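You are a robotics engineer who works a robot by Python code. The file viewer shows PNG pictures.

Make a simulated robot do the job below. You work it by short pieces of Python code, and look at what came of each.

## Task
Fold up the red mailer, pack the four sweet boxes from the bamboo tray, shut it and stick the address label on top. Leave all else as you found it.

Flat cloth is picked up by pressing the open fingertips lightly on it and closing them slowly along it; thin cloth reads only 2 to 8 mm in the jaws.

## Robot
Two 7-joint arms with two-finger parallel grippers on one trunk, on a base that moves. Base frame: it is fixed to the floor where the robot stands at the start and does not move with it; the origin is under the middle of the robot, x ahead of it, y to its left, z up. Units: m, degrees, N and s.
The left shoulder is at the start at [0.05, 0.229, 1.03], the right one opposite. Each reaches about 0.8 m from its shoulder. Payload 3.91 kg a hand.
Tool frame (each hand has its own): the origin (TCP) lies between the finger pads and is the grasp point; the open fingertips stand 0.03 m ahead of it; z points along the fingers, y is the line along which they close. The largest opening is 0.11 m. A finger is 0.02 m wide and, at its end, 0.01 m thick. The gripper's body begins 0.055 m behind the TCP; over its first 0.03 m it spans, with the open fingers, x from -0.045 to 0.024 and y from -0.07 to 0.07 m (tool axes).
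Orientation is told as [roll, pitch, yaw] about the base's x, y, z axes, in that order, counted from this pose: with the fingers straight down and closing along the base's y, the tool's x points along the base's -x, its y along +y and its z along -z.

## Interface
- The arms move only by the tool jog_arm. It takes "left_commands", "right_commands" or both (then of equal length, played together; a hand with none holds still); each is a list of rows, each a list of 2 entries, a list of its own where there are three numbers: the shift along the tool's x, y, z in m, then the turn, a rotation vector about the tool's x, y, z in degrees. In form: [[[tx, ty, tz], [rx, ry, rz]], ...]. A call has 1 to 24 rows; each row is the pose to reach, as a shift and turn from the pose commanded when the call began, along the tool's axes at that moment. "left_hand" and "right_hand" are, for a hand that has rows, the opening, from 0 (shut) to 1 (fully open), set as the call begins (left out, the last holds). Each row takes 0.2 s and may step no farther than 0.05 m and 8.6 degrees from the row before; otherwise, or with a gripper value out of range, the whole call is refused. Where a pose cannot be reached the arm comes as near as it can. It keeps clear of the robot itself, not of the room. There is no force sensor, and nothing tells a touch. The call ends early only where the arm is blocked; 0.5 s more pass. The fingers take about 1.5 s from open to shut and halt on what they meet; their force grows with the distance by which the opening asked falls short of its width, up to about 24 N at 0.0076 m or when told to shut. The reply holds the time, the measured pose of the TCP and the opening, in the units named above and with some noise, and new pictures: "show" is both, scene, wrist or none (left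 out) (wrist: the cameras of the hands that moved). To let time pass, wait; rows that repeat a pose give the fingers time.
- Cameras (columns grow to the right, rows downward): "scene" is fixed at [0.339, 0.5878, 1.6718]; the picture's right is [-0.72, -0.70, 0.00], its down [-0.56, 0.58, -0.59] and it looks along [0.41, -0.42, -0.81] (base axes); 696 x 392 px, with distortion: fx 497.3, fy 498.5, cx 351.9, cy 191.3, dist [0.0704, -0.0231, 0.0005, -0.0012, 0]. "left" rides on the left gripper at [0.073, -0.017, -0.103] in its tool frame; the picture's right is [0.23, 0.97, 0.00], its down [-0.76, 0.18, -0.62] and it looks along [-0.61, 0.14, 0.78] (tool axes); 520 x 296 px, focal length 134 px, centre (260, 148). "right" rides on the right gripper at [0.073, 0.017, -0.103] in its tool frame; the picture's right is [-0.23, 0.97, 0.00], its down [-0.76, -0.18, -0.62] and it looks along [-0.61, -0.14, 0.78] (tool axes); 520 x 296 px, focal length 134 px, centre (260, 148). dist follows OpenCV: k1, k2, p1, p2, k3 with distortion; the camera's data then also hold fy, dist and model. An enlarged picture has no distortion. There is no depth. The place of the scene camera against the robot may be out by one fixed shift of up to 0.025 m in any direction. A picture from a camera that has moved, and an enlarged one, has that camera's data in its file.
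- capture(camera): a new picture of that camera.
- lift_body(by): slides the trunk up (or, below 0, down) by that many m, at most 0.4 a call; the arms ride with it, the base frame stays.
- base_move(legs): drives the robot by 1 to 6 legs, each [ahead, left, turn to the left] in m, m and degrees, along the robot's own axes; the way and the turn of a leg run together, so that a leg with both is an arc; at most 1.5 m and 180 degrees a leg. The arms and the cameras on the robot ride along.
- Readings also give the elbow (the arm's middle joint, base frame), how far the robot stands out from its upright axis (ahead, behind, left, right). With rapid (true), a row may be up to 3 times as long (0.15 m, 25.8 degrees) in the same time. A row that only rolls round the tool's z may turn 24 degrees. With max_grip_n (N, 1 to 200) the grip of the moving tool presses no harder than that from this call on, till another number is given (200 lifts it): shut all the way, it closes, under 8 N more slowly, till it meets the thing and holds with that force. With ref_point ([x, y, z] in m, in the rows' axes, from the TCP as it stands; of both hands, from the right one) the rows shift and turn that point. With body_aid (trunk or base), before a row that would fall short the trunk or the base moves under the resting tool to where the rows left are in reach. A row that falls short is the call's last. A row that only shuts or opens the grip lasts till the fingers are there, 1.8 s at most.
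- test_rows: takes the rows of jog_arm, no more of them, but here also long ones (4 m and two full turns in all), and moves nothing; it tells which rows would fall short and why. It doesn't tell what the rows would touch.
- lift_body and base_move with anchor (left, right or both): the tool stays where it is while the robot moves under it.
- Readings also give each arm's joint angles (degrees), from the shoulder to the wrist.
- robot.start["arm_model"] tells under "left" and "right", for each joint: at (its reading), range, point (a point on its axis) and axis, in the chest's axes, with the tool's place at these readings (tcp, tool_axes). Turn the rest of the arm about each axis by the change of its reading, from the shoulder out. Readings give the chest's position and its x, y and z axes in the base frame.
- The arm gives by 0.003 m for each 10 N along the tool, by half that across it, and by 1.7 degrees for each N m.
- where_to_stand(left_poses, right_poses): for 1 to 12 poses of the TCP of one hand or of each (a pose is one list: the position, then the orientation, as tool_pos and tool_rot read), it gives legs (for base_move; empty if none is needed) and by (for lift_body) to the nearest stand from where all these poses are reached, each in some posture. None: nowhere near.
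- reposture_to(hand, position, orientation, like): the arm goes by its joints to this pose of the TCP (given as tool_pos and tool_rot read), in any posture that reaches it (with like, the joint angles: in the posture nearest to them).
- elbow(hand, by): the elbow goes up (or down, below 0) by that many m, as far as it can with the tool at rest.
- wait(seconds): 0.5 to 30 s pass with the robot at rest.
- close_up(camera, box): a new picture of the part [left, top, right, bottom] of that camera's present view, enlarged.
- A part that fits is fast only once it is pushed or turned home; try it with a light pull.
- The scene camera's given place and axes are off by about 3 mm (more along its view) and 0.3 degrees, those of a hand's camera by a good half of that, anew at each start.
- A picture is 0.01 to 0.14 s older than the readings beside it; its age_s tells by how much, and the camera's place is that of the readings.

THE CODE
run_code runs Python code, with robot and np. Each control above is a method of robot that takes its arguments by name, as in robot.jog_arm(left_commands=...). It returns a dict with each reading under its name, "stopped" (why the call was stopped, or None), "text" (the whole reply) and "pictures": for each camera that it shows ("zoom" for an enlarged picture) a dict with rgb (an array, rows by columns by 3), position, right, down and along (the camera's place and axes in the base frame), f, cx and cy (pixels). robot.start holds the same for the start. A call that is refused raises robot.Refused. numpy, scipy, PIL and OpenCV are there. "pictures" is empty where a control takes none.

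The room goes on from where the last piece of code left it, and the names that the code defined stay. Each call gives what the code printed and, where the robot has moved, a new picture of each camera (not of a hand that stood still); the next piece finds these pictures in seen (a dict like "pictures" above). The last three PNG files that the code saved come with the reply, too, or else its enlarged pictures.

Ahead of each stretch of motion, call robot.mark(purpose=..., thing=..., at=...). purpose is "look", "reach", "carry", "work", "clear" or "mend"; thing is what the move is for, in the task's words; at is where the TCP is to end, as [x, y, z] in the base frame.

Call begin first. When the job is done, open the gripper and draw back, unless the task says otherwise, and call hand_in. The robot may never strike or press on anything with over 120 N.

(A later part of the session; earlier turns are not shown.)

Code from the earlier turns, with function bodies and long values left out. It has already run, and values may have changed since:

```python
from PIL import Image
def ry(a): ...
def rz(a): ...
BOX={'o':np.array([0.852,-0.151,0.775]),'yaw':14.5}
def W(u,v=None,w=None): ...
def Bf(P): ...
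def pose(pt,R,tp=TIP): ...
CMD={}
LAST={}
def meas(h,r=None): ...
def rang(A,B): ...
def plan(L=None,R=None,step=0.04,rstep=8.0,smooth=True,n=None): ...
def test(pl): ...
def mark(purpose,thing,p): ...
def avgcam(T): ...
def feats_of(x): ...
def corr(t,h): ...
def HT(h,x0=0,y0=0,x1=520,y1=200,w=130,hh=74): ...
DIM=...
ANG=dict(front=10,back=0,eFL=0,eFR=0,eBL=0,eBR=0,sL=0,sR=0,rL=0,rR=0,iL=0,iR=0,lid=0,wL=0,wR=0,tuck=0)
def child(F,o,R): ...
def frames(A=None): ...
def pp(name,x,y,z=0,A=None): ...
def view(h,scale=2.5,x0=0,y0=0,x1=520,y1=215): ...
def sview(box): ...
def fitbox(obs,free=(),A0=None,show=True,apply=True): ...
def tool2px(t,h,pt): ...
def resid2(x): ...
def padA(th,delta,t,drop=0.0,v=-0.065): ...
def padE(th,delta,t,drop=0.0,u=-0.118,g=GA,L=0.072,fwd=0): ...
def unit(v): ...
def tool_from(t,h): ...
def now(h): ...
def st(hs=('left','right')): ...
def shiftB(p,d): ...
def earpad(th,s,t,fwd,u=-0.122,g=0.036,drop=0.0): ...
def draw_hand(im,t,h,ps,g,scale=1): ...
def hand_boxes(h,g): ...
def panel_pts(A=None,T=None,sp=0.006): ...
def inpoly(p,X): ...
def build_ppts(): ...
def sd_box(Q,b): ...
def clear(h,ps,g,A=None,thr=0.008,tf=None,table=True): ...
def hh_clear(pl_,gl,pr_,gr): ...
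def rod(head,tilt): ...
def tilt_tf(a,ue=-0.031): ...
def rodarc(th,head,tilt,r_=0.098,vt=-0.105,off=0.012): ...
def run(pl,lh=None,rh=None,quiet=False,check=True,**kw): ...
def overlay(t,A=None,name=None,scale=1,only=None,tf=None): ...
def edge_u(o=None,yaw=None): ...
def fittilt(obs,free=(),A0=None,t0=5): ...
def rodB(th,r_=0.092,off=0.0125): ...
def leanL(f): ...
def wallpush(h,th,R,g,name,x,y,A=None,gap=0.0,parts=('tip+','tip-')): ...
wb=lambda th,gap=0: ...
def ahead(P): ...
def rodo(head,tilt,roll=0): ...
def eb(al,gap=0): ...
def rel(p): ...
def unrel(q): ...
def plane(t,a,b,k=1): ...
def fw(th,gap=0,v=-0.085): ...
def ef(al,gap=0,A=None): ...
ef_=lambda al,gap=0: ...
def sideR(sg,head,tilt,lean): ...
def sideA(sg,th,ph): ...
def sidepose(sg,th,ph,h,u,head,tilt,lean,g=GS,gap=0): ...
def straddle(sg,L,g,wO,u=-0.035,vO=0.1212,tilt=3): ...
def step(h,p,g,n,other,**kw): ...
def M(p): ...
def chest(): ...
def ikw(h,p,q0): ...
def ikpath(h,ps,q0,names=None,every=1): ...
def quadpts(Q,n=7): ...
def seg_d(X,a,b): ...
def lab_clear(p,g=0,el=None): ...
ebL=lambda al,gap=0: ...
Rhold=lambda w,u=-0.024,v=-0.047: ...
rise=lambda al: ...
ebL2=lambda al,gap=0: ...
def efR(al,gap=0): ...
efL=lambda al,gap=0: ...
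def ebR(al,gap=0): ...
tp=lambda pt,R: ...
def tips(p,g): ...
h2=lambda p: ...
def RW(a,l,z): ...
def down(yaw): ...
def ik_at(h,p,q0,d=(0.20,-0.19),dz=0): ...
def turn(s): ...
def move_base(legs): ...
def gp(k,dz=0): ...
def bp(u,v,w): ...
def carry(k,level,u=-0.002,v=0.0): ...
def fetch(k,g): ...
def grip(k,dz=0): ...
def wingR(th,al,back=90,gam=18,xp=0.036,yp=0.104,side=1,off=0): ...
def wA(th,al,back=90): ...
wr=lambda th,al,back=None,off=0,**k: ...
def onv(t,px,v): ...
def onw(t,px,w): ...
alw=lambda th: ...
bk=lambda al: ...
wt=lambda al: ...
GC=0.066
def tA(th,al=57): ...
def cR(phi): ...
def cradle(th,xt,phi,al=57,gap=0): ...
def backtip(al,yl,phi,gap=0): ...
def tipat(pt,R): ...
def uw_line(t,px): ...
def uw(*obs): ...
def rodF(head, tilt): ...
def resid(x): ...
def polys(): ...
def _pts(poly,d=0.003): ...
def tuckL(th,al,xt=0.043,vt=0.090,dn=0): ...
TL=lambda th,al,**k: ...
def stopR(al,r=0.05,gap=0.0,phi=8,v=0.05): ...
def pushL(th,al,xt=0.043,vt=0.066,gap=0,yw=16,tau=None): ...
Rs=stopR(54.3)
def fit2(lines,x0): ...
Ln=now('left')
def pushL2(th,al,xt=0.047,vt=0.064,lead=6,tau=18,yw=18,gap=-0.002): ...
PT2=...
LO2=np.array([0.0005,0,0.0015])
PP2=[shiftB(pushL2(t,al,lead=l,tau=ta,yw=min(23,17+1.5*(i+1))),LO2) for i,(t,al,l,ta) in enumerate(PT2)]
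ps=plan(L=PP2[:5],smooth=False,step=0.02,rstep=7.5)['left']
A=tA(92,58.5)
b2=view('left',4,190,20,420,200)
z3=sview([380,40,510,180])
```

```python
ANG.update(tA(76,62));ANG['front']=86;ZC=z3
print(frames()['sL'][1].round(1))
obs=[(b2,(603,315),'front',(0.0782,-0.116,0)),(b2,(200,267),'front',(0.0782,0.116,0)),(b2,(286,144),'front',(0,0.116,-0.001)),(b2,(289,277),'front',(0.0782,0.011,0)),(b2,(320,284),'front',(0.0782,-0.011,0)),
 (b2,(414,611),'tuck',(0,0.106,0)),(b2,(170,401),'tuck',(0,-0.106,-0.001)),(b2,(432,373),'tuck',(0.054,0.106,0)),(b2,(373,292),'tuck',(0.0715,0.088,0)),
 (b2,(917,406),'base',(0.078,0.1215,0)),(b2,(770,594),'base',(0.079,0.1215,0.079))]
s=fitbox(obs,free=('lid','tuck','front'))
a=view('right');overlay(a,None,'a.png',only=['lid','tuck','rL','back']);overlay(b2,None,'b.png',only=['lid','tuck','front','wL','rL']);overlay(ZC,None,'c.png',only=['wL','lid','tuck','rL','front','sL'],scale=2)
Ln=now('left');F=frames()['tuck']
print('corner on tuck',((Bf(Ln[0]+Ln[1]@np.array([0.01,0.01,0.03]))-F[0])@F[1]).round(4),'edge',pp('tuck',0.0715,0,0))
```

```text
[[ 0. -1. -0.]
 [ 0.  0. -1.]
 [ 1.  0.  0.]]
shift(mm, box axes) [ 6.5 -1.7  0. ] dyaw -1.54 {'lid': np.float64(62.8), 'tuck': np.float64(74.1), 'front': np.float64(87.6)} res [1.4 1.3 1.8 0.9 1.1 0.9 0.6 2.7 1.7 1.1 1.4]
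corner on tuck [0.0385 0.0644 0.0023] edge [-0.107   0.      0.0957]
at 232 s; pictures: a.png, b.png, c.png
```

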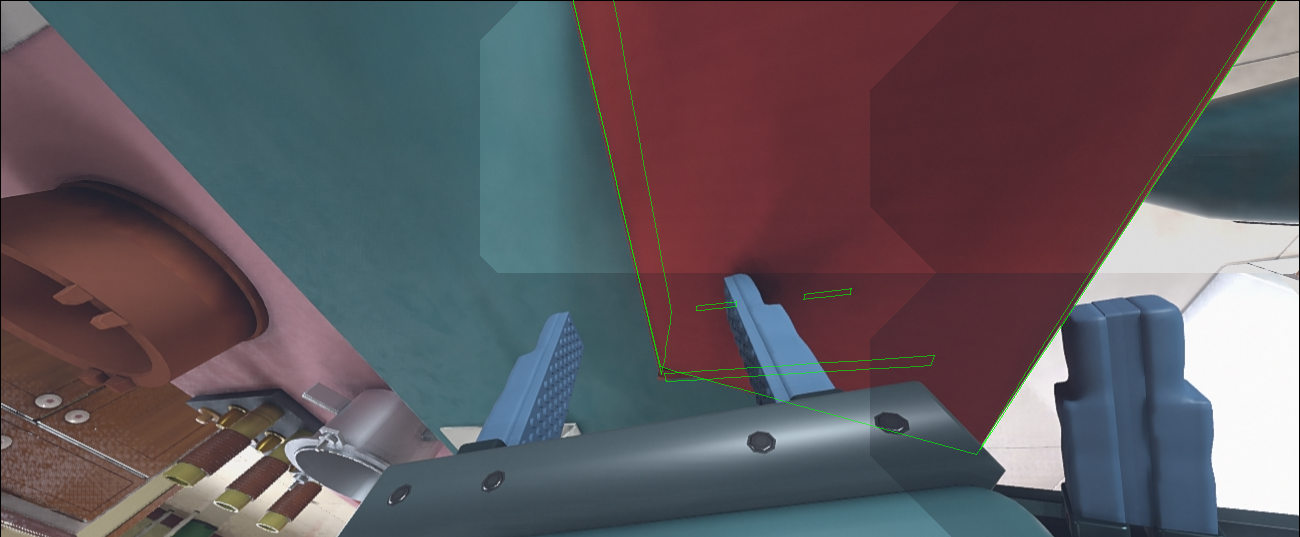

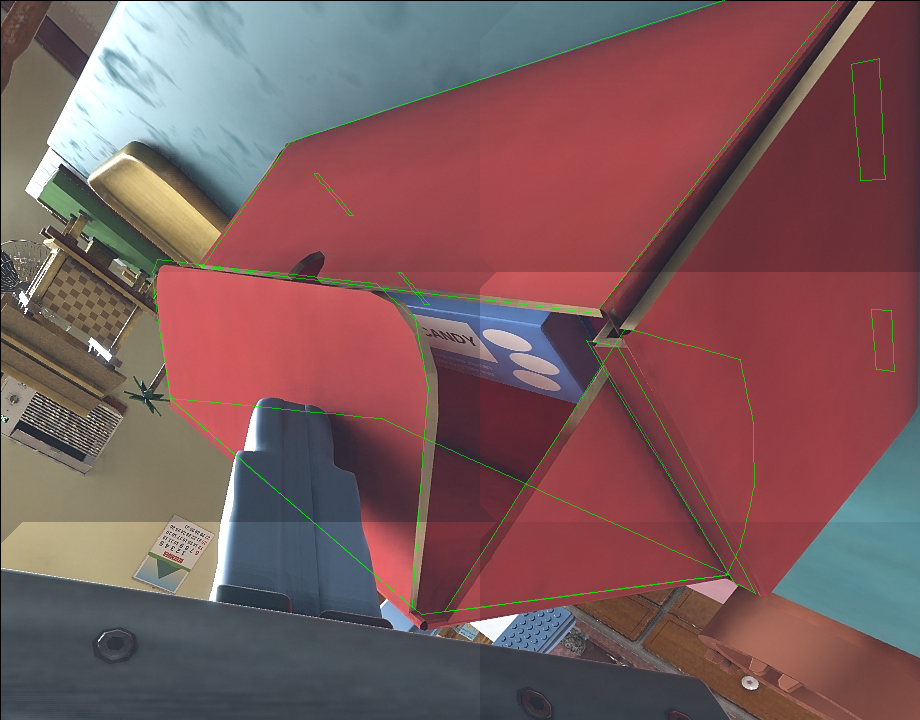

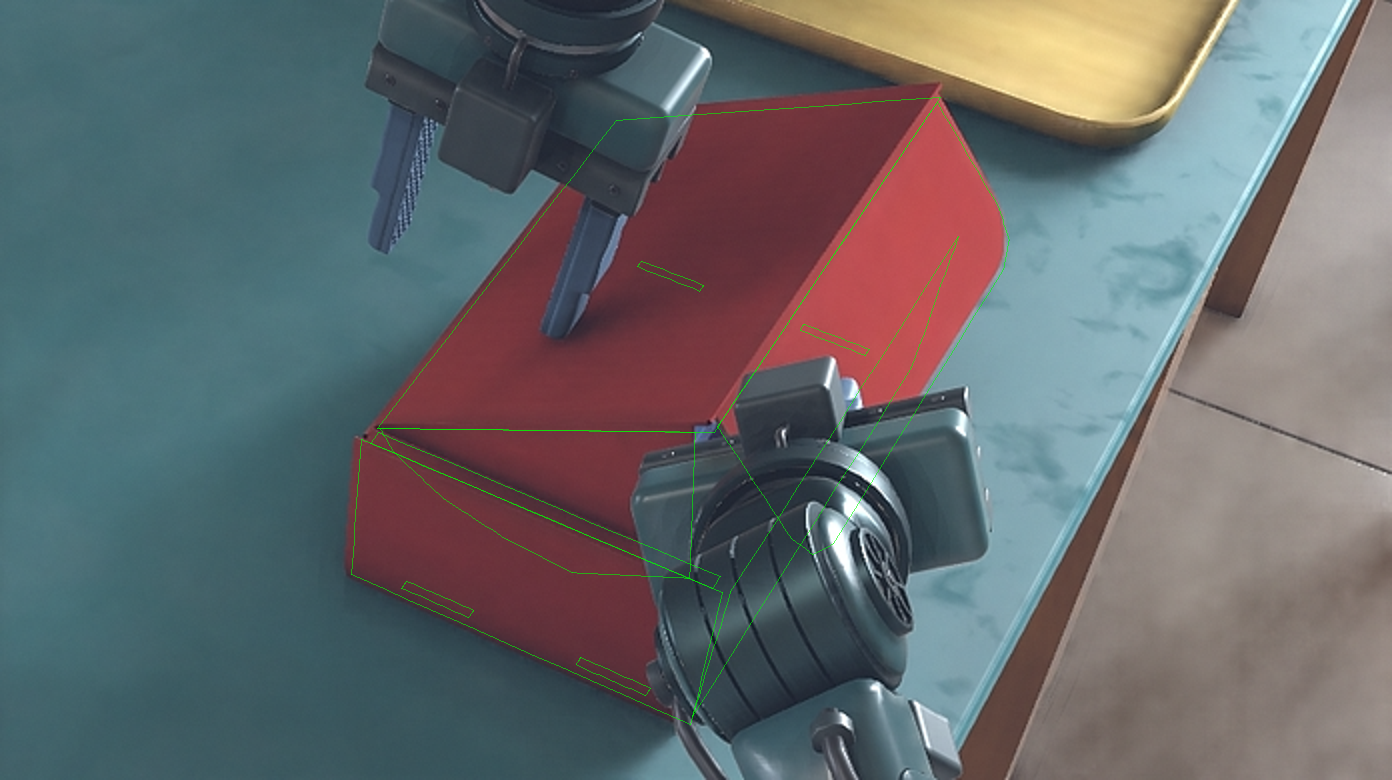

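```python
def backR(gap=0.0,dep=0.030,phi=23,v=0.062):
    return pose([0.0782+gap,v,0.0800],cR(phi),[0,GC/2+0.0145,0.03-dep])
Rb=backR()
print(tips(Rb,GC),clear('right',Rb,GC,tA(90,57),thr=0.012))
c=CMD['right']
w1=shiftB(c,[0.012,0.003,0.006]);w2=pose([0.094,0.06,0.098],cR(17),[0,GC/2+0.01,0.03])
PRb=plan(R=[w1,w2,backR(0.005),Rb],step=0.02)['right']
for p in PRb: print(tips(p,GC)[0],clear('right',p,GC,tA(70,60),thr=0.006))
test({'right':PRb});ikpath('right',PRb,LAST['r']['right_joint angles'],every=3)
Lc=CMD['left'];Ln=now('left')
p0=pushL2(74.1,62.8,xt=0.0385,vt=0.0644,lead=92+58.5+5-136.9,tau=17,yw=23,gap=-0.0033)
print(((p0[0]-Ln[0])@rz(BOX['yaw'])*1000).round(1),rang(p0[1],Ln[1]),((Lc[0]-Ln[0])@rz(BOX['yaw'])*1000).round(1))
```

```text
[[0.099, 0.062, 0.056], [0.169, 0.062, 0.086]] [('back', 'tip+', 9.6), ('back', 'fing+', 0.3), ('lid', 'fing+', 0.3)]
[0.039, 0.053, 0.112] [('lid', 'tip+', 5.5)]
[0.058, 0.055, 0.11] []
[0.076, 0.057, 0.105] []
[0.093, 0.06, 0.095] []
[0.101, 0.061, 0.079] []
[0.102, 0.062, 0.061] [('back', 'fing+', 5.9), ('lid', 'fing+', 5.9)]
[0.099, 0.062, 0.056] [('back', 'fing+', 0.3), ('lid', 'fing+', 0.3)]
7 rows: every row is in reach
0 [101, -7, -117, 53, 110, -71, -34] 0.0 mm 0.0
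3 [97, -12, -120, 41, 105, -65, -37] 0.0 mm 0.0
6 [96, -12, -125, 47, 98, -57, -27] 0.0 mm 0.0
[3.4 0.3 1.5] 7.7613394406677285 [ 0.3 -0.9  0.3]
at 232 s; pictures: scene
```

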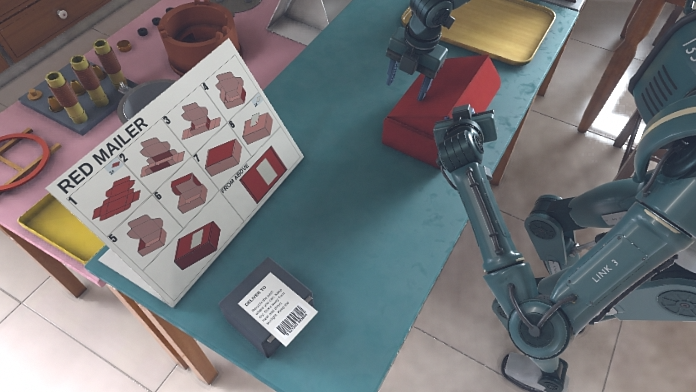

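```python
CN=np.array([0.01,0.01,0.03])
def cornerL(th,al,xt,R=None,vt=0.0644,z=0.0023):
    return pose(pp('tuck',xt,vt,z,tA(th,al)),CMD['left'][1] if R is None else R,CN)
Lr=cornerL(62,60,0.0385)
pl=plan(L=[Lr],n=2)['left'];pl=pl+[Lr]*(len(PRb)-2)
mark('reach','mailer back wall (steady the box)',Rb)
run({'left':pl,'right':PRb})
st()
A=tA(62,60)
b2=view('left',4,190,20,420,200);overlay(b2,A,'b.png',only=['lid','tuck','front','wL','rL'])
a=view('right');overlay(a,A,'a.png',only=['lid','tuck','rL','back'])
z3=sview([380,40,510,180]);overlay(z3,A,'c.png',only=['wL','lid','tuck','rL','front'],scale=2);
```

```text
t 233.4
left tip [-0.0871  0.0573  0.1444] err(mm) [ 2.3 -0.4 -0.5] rot err 0.3 gap 0.0 q [21, 44, -28, 121, 89, -57, -13]
right tip [0.1345 0.06   0.0745] err(mm) [ 0.8 -2.   3.5] rot err 0.3 gap 0.0657 q [95, -10, -122, 48, 96, -58, -27]
left settled tip [-0.0879  0.0573  0.1444] err(mm) [ 1.5 -0.5 -0.4] rot [ 0.2  0.1 -0.1]
right settled tip [0.1343 0.062  0.0746] err(mm) [0.6 0.  3.6] rot [ 0.1 -0.1 -0.2]
at 233 s; pictures: scene, right, left, b.png, a.png, c.png
```

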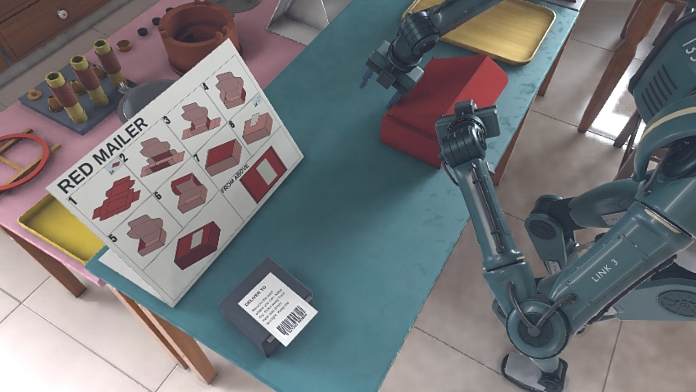

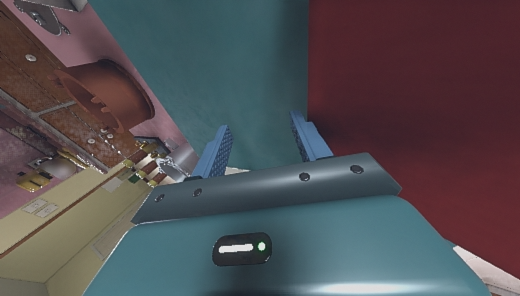

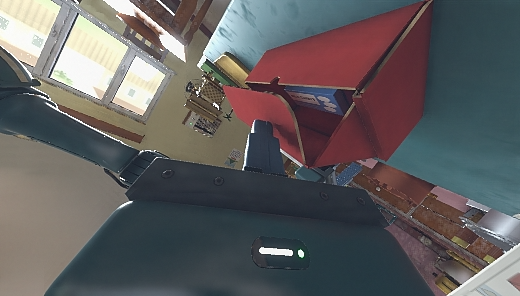

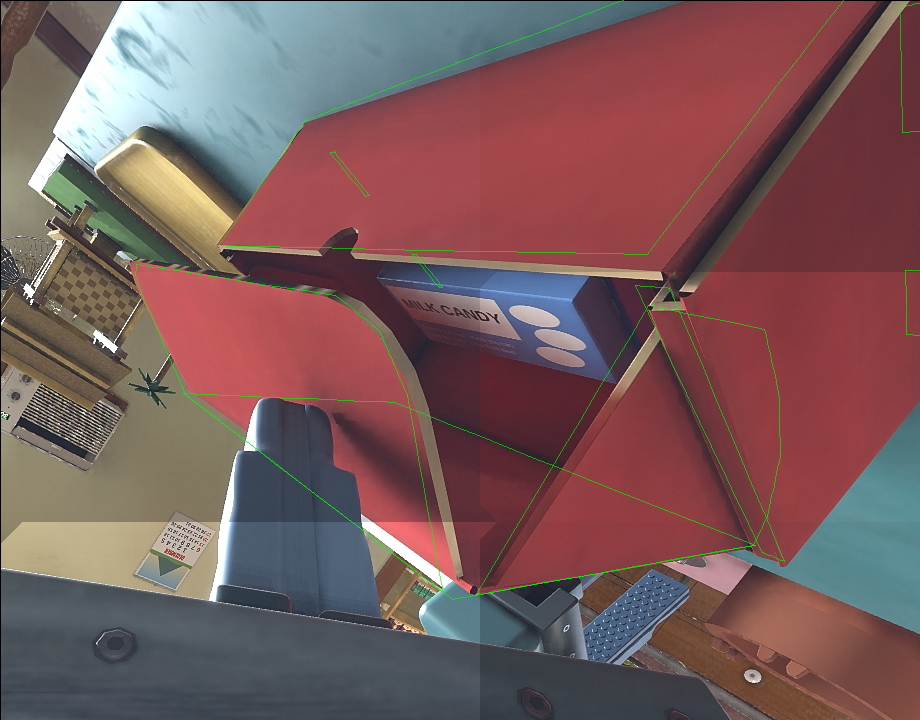

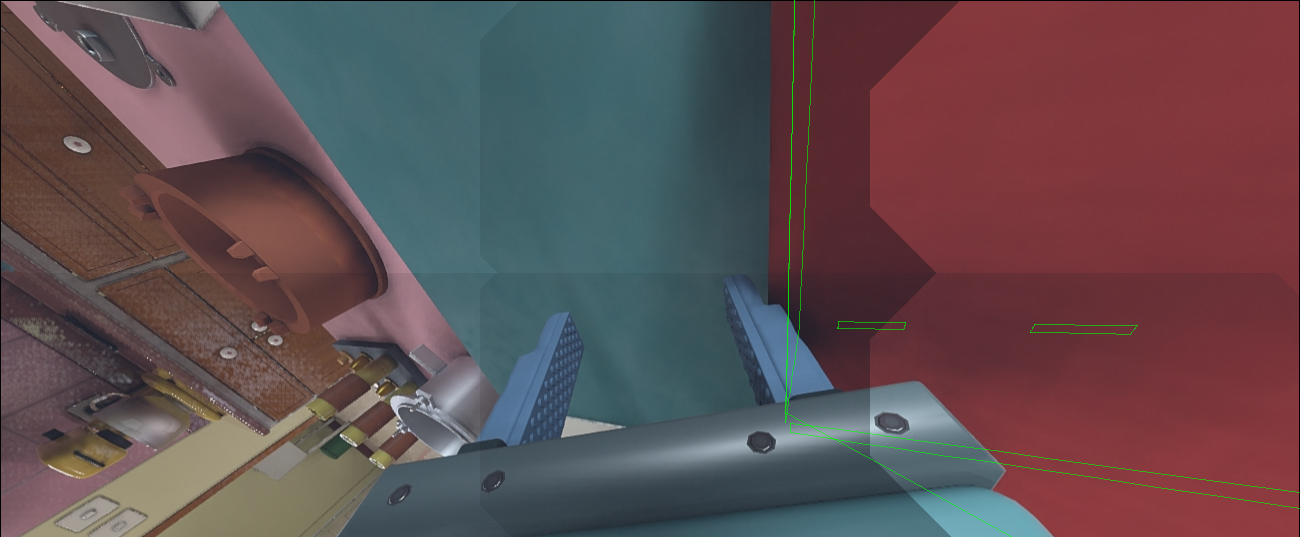

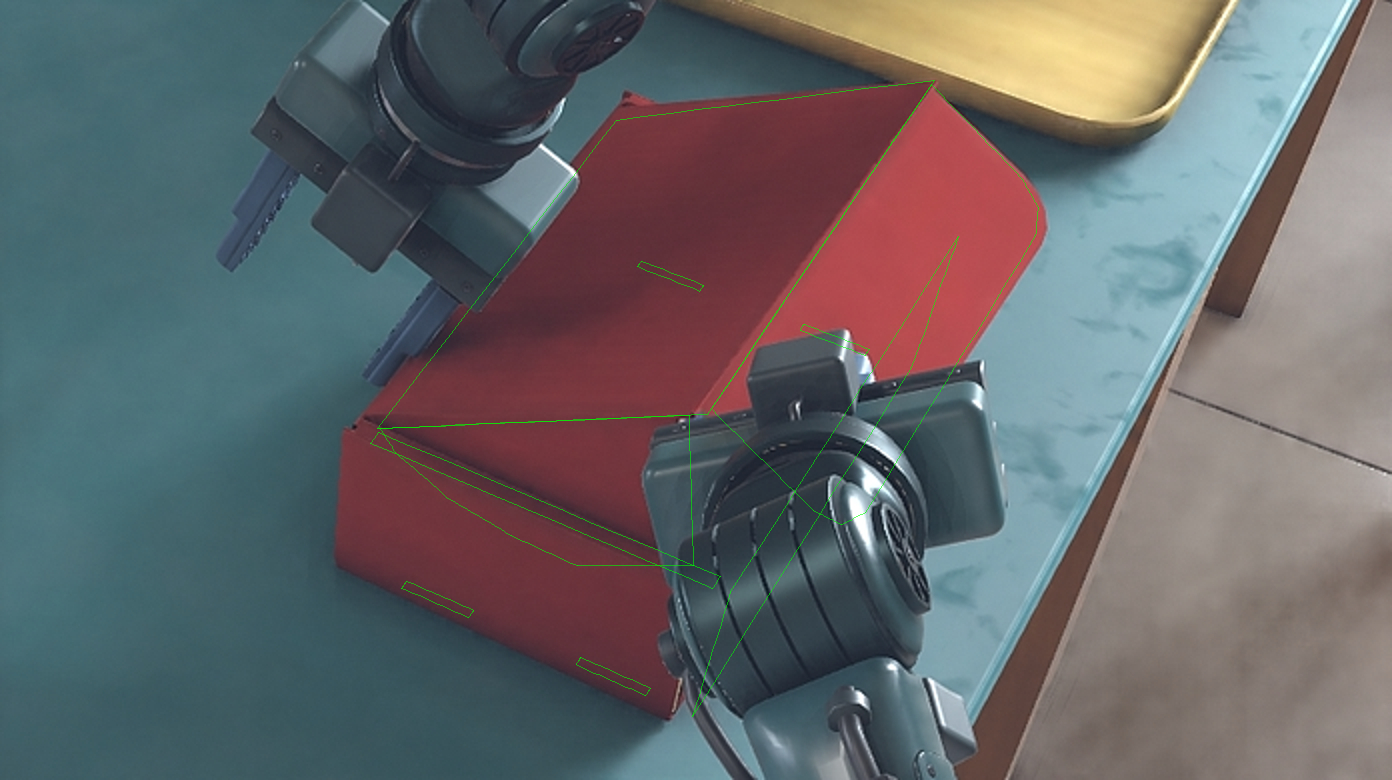

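```python
ZC=z3
obs=[(b2,(667,276),'front',(0.0782,-0.116,0)),(b2,(219,248),'front',(0.0782,0.116,0)),(b2,(303,125),'front',(0,0.116,-0.001)),(b2,(320,253),'front',(0.0782,0.011,0)),(b2,(354,257),'front',(0.0782,-0.011,0)),
 (b2,(462,577),'tuck',(0,0.106,0)),(b2,(186,393),'tuck',(0,-0.106,-0.001)),(b2,(417,390),'tuck',(0.054,0.106,0)),(b2,(337,292),'tuck',(0.0715,0.088,0)),(b2,(134,262),'tuck',(0.069,-0.095,0)),
 (b2,(787,566),'base',(0.079,0.1215,0.079))]
s=fitbox(obs,free=('lid','tuck','front'),A0=dict(lid=61,tuck=58))
overlay(a,None,'a.png',only=['lid','tuck','rL','back']);overlay(b2,None,'b.png',only=['lid','tuck','front','wL','rL']);overlay(ZC,None,'c.png',only=['wL','lid','tuck','rL','front','sL'],scale=2)
Ln=now('left');F=frames()['tuck']
print('corner on tuck',((Bf(Ln[0]+Ln[1]@CN)-F[0])@F[1]).round(4),'edge',pp('tuck',0.0715,0,0),BOX);print(clear('right',now('right'),GC,thr=0.01),clear('left',Ln,0,thr=0.01))
```

```text
shift(mm, box axes) [ 3.2 -1.4  0. ] dyaw -0.95 {'lid': np.float64(61.5), 'tuck': np.float64(57.4), 'front': np.float64(87.8)} res [2.  1.1 2.5 0.6 0.4 1.6 2.5 0.3 1.1 1.  0.2]
corner on tuck [0.0371 0.0639 0.0007] edge [-0.1193  0.      0.1163] {'o': array([ 0.7813, -0.159 ,  0.7816]), 'yaw': np.float64(12.213026447748252)}
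[('back', 'tip+', 6.2), ('back', 'fing+', -1.8), ('lid', 'tip+', 7.7), ('lid', 'fing+', -1.8)] [('tuck', 'tip+', -0.5), ('tuck', 'fing+', 3.1), ('tuck', 'tip-', 5.7)]
at 233 s; pictures: a.png, b.png, c.png
```

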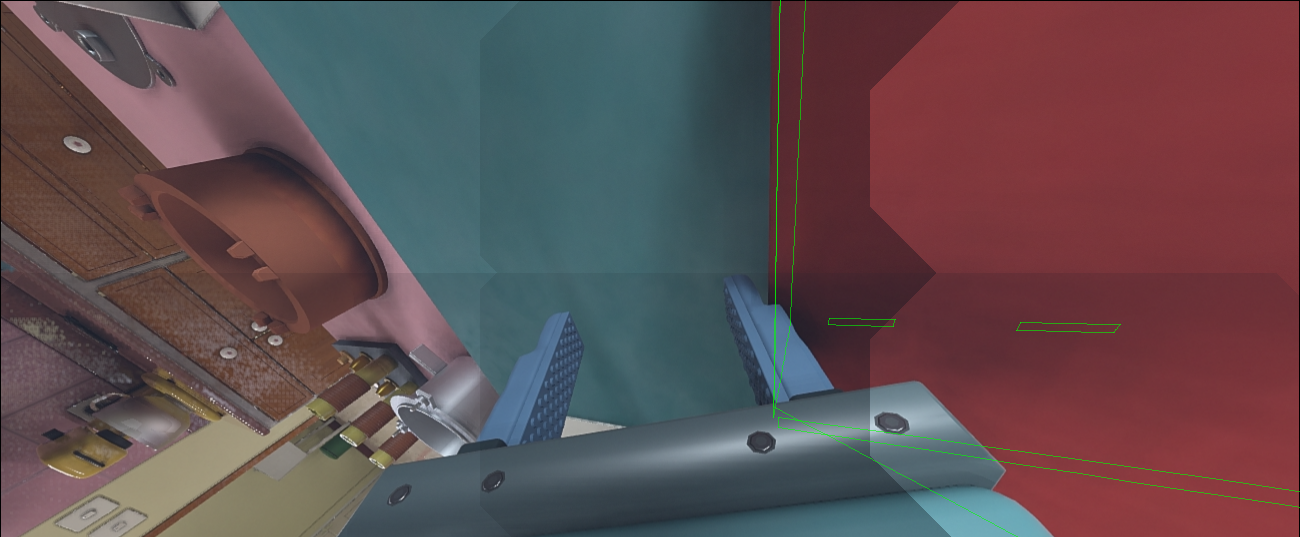

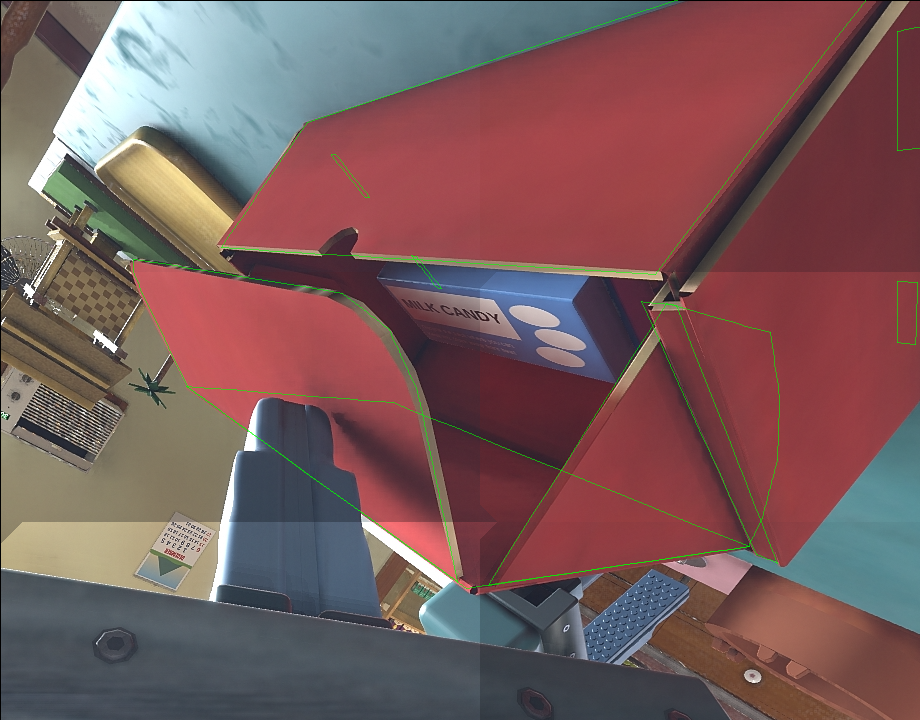

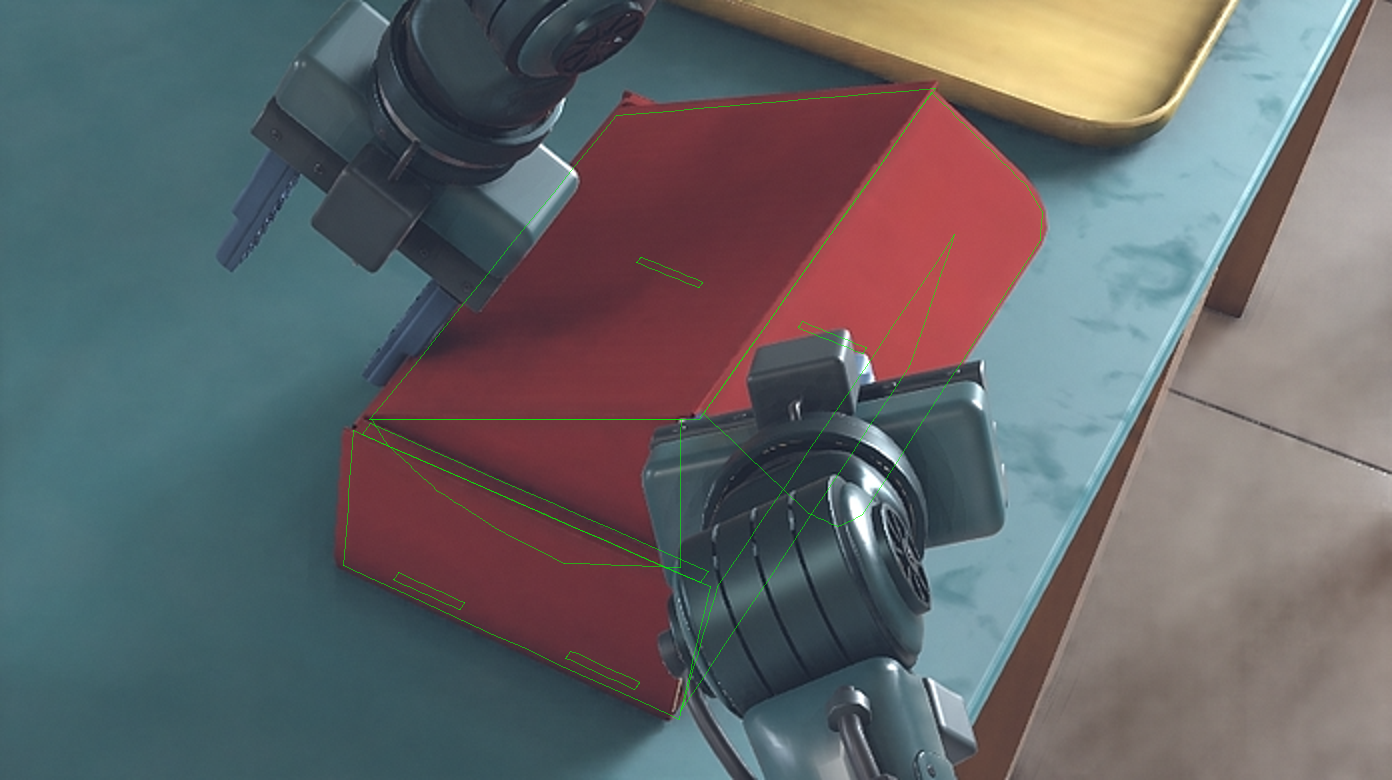

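```python
R0=CMD['left'][1]
def Rl(d): # roll with the flap about the box's v axis
    return rz(BOX['yaw'])@ry(-d)@rz(-BOX['yaw'])@R0
print((Rl(10)[:,0]@rz(BOX['yaw'])).round(2),(R0[:,0]@rz(BOX['yaw'])).round(2))
LO3=np.array([-0.001,0,0.0004])
cl_=lambda th,al,xt,d,z=0.0012: shiftB(cornerL(th,al,xt,Rl(d),z=z),LO3)
ps=[cl_(52,61.5,0.044,0,z=-0.003),cl_(54,61.5,0.057,0,z=-0.001),cl_(62,61.5,0.055,0),cl_(70,61.5,0.052,1),cl_(78,61.5,0.0485,2),cl_(86,61.5,0.045,4)]
for p in ps[2:]: print(Bf(p[0]+p[1]@CN).round(4))
print(clear('left',ps[-1],0,tA(86,61.5),thr=0.012))
mark('work','mailer tuck flap',ps[-1])
run({'left':ps,'right':[Rb]*len(ps)})
st()
A=tA(86,60)
b2=view('left',4,190,20,420,200);overlay(b2,A,'b.png',only=['lid','tuck','front','wL','rL']);Image.fromarray(b2['rgb']).save('a.png')
z3=sview([380,40,510,180]);overlay(z3,A,'c.png',only=['wL','lid','tuck','rL','front'],scale=2);
```

```text
[-0.36  0.27 -0.89] [-0.51  0.27 -0.82]
[-0.1027  0.0644  0.1209]
[-0.0956  0.0644  0.1169]
[-0.0881  0.0644  0.1146]
[-0.0807  0.0644  0.1136]
[('tuck', 'tip+', -0.8), ('tuck', 'fing+', 2.3), ('tuck', 'tip-', 8.0)]
t 235.0
left tip [-0.0842  0.0568  0.1243] err(mm) [ 0.6 -0.8 -1.1] rot err 0.3 gap 0.0 q [19, 43, -29, 119, 88, -54, -20]
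right tip [0.1302 0.0634 0.0746] err(mm) [ 0.9 -2.1  3.6] rot err 0.3 gap 0.0654 q [95, -10, -122, 47, 96, -58, -27]
left settled tip [-0.0858  0.0577  0.1236] err(mm) [-1.   0.1 -1.7] rot [ 0.2  0.1 -0.3]
right settled tip [0.1299 0.0655 0.0747] err(mm) [ 0.6 -0.   3.8] rot [ 0.1  0.  -0.2]
at 235 s; pictures: scene, left, b.png, a.png, c.png
```

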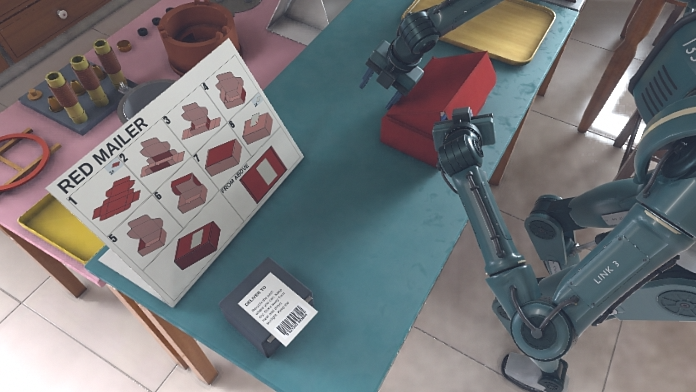

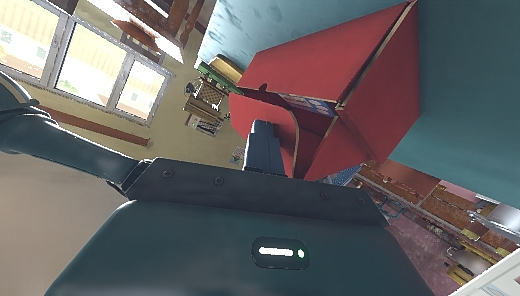

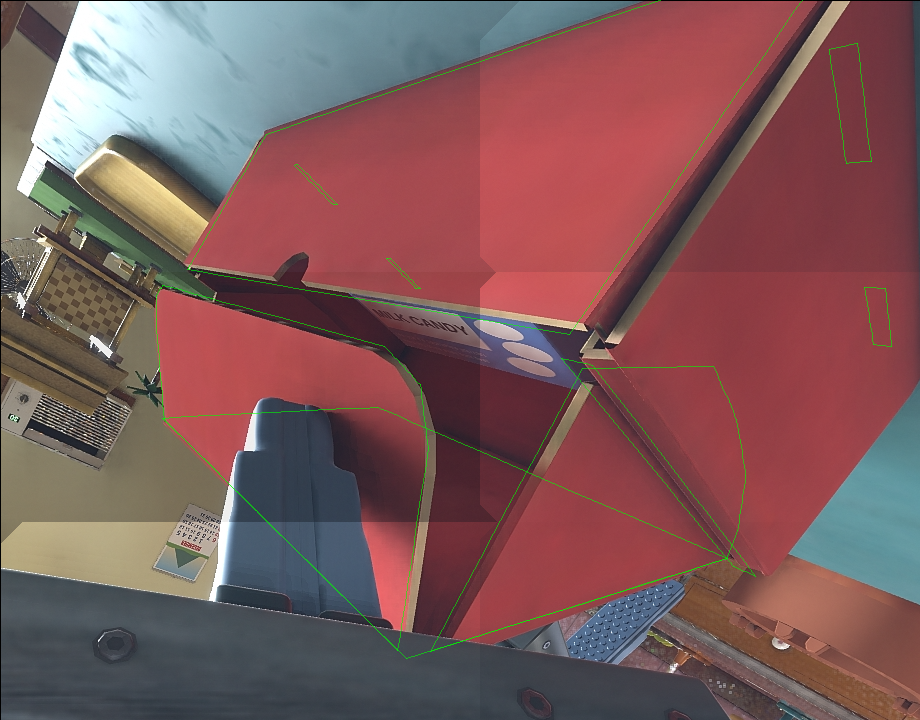

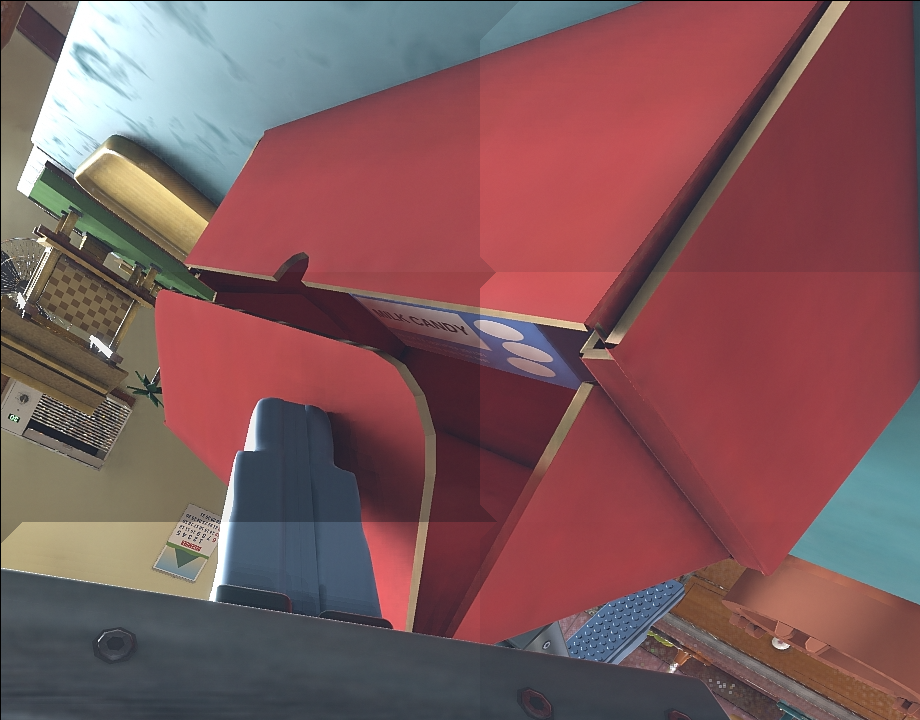

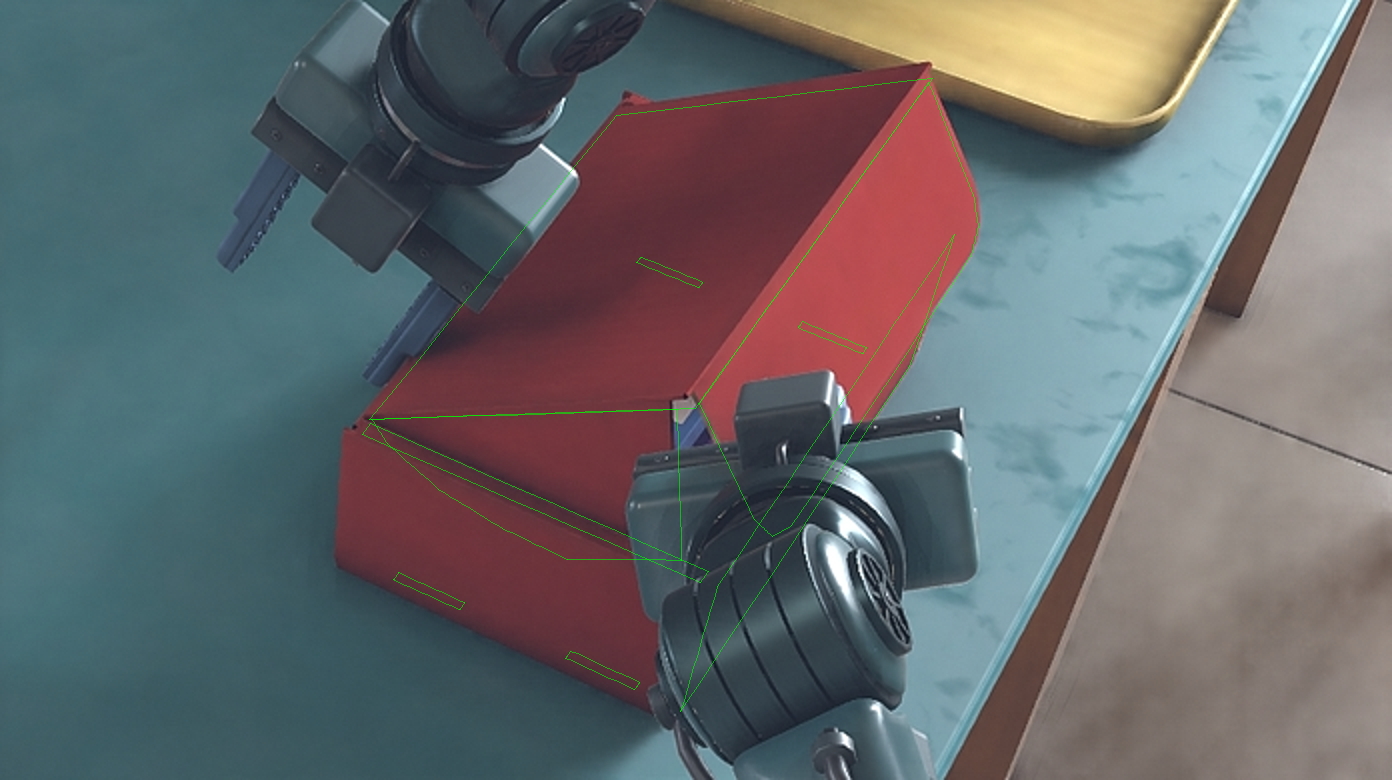

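```python
x=fit2([(b2,(260,318),'tuck',0.0715,0),(b2,(200,458),'tuck',0,-0.001),(b2,(450,305),'front',0.0782,0),(b2,(500,48),'front',0,-0.001)],[59,87,87,0])
Ln=now('left');A=tA(x[1],x[0]);F=frames(A)['tuck'];q=((Bf(Ln[0]+Ln[1]@CN)-[x[3],0,0]-F[0])@F[1]);print('corner on tuck',q.round(4))
off=Bf(CMD['left'][0]+CMD['left'][1]@CN)-pp('tuck',q[0],0.0644,0.001,A);print('command offset',off.round(4))
xt0=q[0];al_=x[0]
cl2=lambda th,al,d,xt=None: shiftB(cornerL(th,al,xt or xt0,Rl(d),z=0.001),off)
ps=[cl2(94,al_,7),cl2(101,al_,10),cl2(107,al_,13)]
print(clear('left',ps[-1],0,tA(107,al_),thr=0.012))
run({'left':ps,'right':[Rb]*len(ps)})
st()
A=tA(107,al_)
b2=view('left',4,190,20,420,200);overlay(b2,A,'b.png',only=['lid','tuck','front','wL','rL']);Image.fromarray(b2['rgb']).save('a.png')
z3=sview([380,40,510,180]);overlay(z3,A,'c.png',only=['wL','lid','tuck','rL','front'],scale=2);
```

```text
lid 60.0 tuck 81.2 front 85.3 du -0.0007 [-0.   0.  -0.  -0.  -0.1 -0.2]
corner on tuck [0.0505 0.0645 0.0065]
command offset [ 0.0048 -0.     -0.0017]
[('tuck', 'tip+', -6.0), ('tuck', 'fing+', -4.9), ('tuck', 'tip-', 0.4), ('tuck', 'fing-', 7.1)]
t 236.0
left tip [-0.0647  0.0564  0.1158] err(mm) [ 1.6 -1.1  0.5] rot err 0.7 gap 0.0 q [17, 41, -28, 116, 88, -50, -33]
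right tip [0.1302 0.0635 0.0746] err(mm) [ 0.9 -2.1  3.6] rot err 0.3 gap 0.0654 q [95, -10, -122, 47, 96, -58, -27]
left settled tip [-0.0666  0.0575  0.1157] err(mm) [-0.4 -0.1  0.5] rot [-0.1  0.  -0.5]
right settled tip [0.1299 0.0655 0.0747] err(mm) [ 0.6 -0.1  3.8] rot [ 0.2  0.  -0.2]
at 236 s; pictures: scene, left, b.png, a.png, c.png
```

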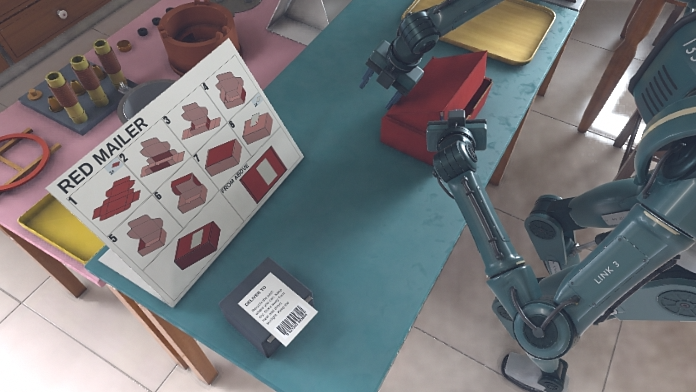

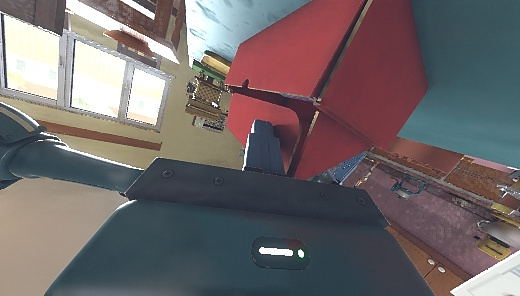

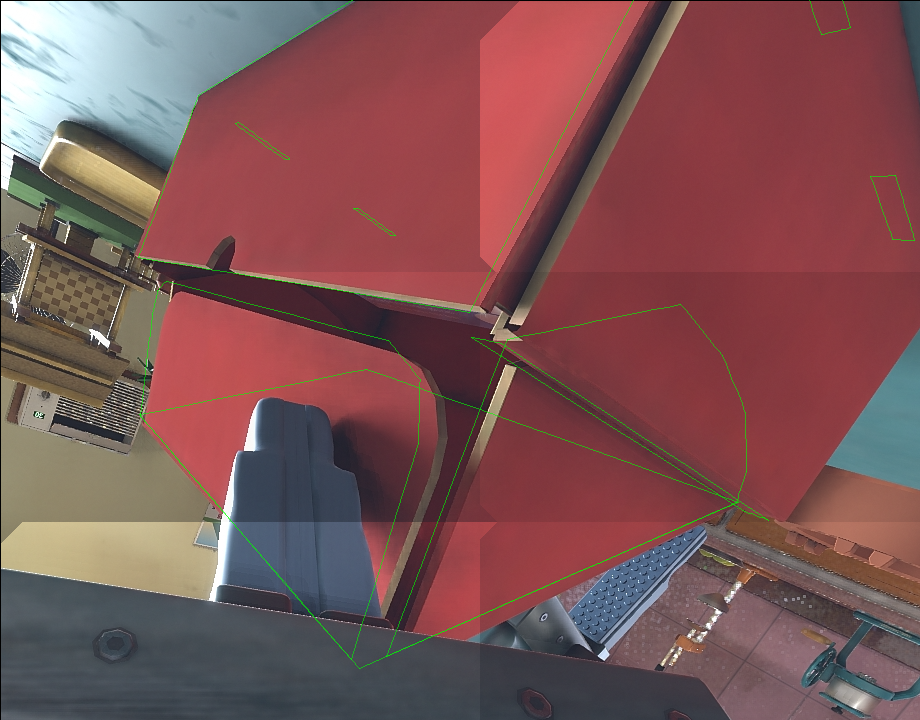

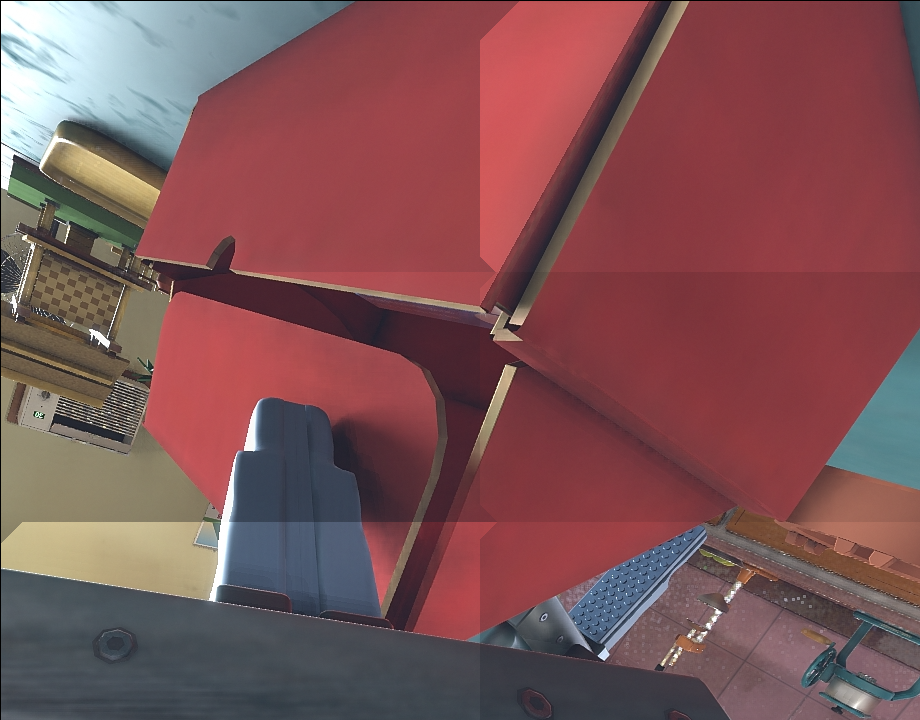

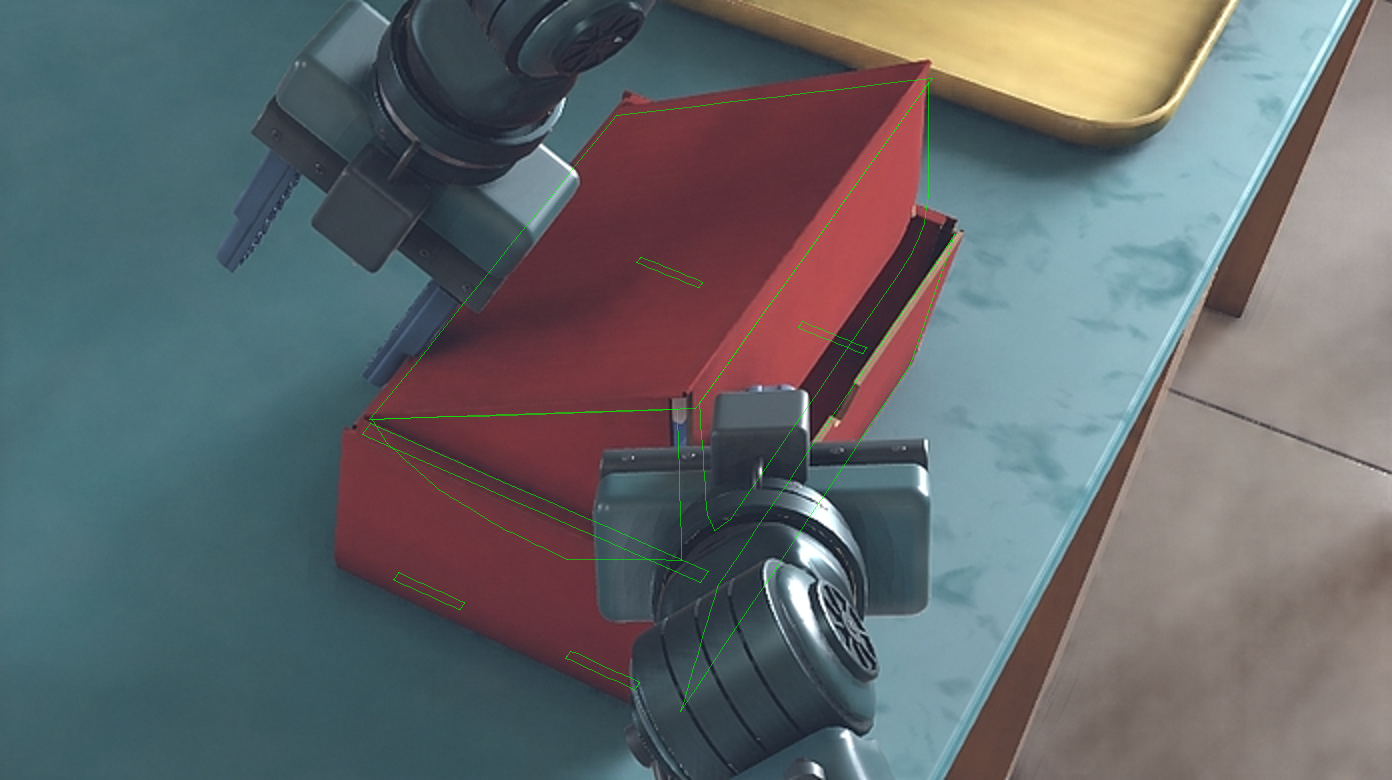

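```python
import inspect
st()
tl=view('left',4,150,10,440,220); Image.fromarray(tl['rgb']).save('a.png')
ts=sview([380,40,510,180]); overlay(ts,tA(113,59),'b.png',only=['lid','tuck','front','back'])
tr=view('right',2.5); Image.fromarray(tr['rgb']).save('c.png')
print(ANG,DIM,xt0)
print(Bf(CMD['left'][0]+CMD['left'][1]@CN), Bf(meas('left')[0]+meas('left')[1]@CN))
print(rz(-BOX['yaw'])@CMD['left'][1])
```

```text
left settled tip [-0.0666  0.0575  0.1157] err(mm) [-0.4 -0.1  0.5] rot [-0.1  0.  -0.5]
right settled tip [0.1299 0.0655 0.0747] err(mm) [ 0.6 -0.1  3.8] rot [ 0.2  0.  -0.2]
{'front': np.float64(87.83349770283293), 'back': 90.3, 'eFL': 90, 'eFR': 90, 'eBL': 90, 'eBR': 90, 'sL': 90, 'sR': 90, 'rL': 90, 'rR': 90, 'iL': 90, 'iR': 90, 'lid': np.float64(61.48494124934126), 'wL': 89.5, 'wR': 89.5, 'tuck': np.float64(57.405726183088156)} {'uf': 0.0768, 'H': 0.0782, 've': 0.116, 'ear': 0.072, 'vs': 0.12, 'Hs': 0.0805, 'rim': 0.0068, 'inn': 0.077, 'lid': 0.1512, 'vl': 0.1093, 'wing': 0.0705, 'tuck': 0.0715} 0.05047723927379247
[-0.0602  0.0644  0.1042] [-0.0588  0.0631  0.1047]
[[-0.3137  0.895   0.3171]
 [ 0.2685  0.4039 -0.8745]
 [-0.9108 -0.1892 -0.367 ]]
at 236 s; pictures: a.png, b.png, c.png
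```

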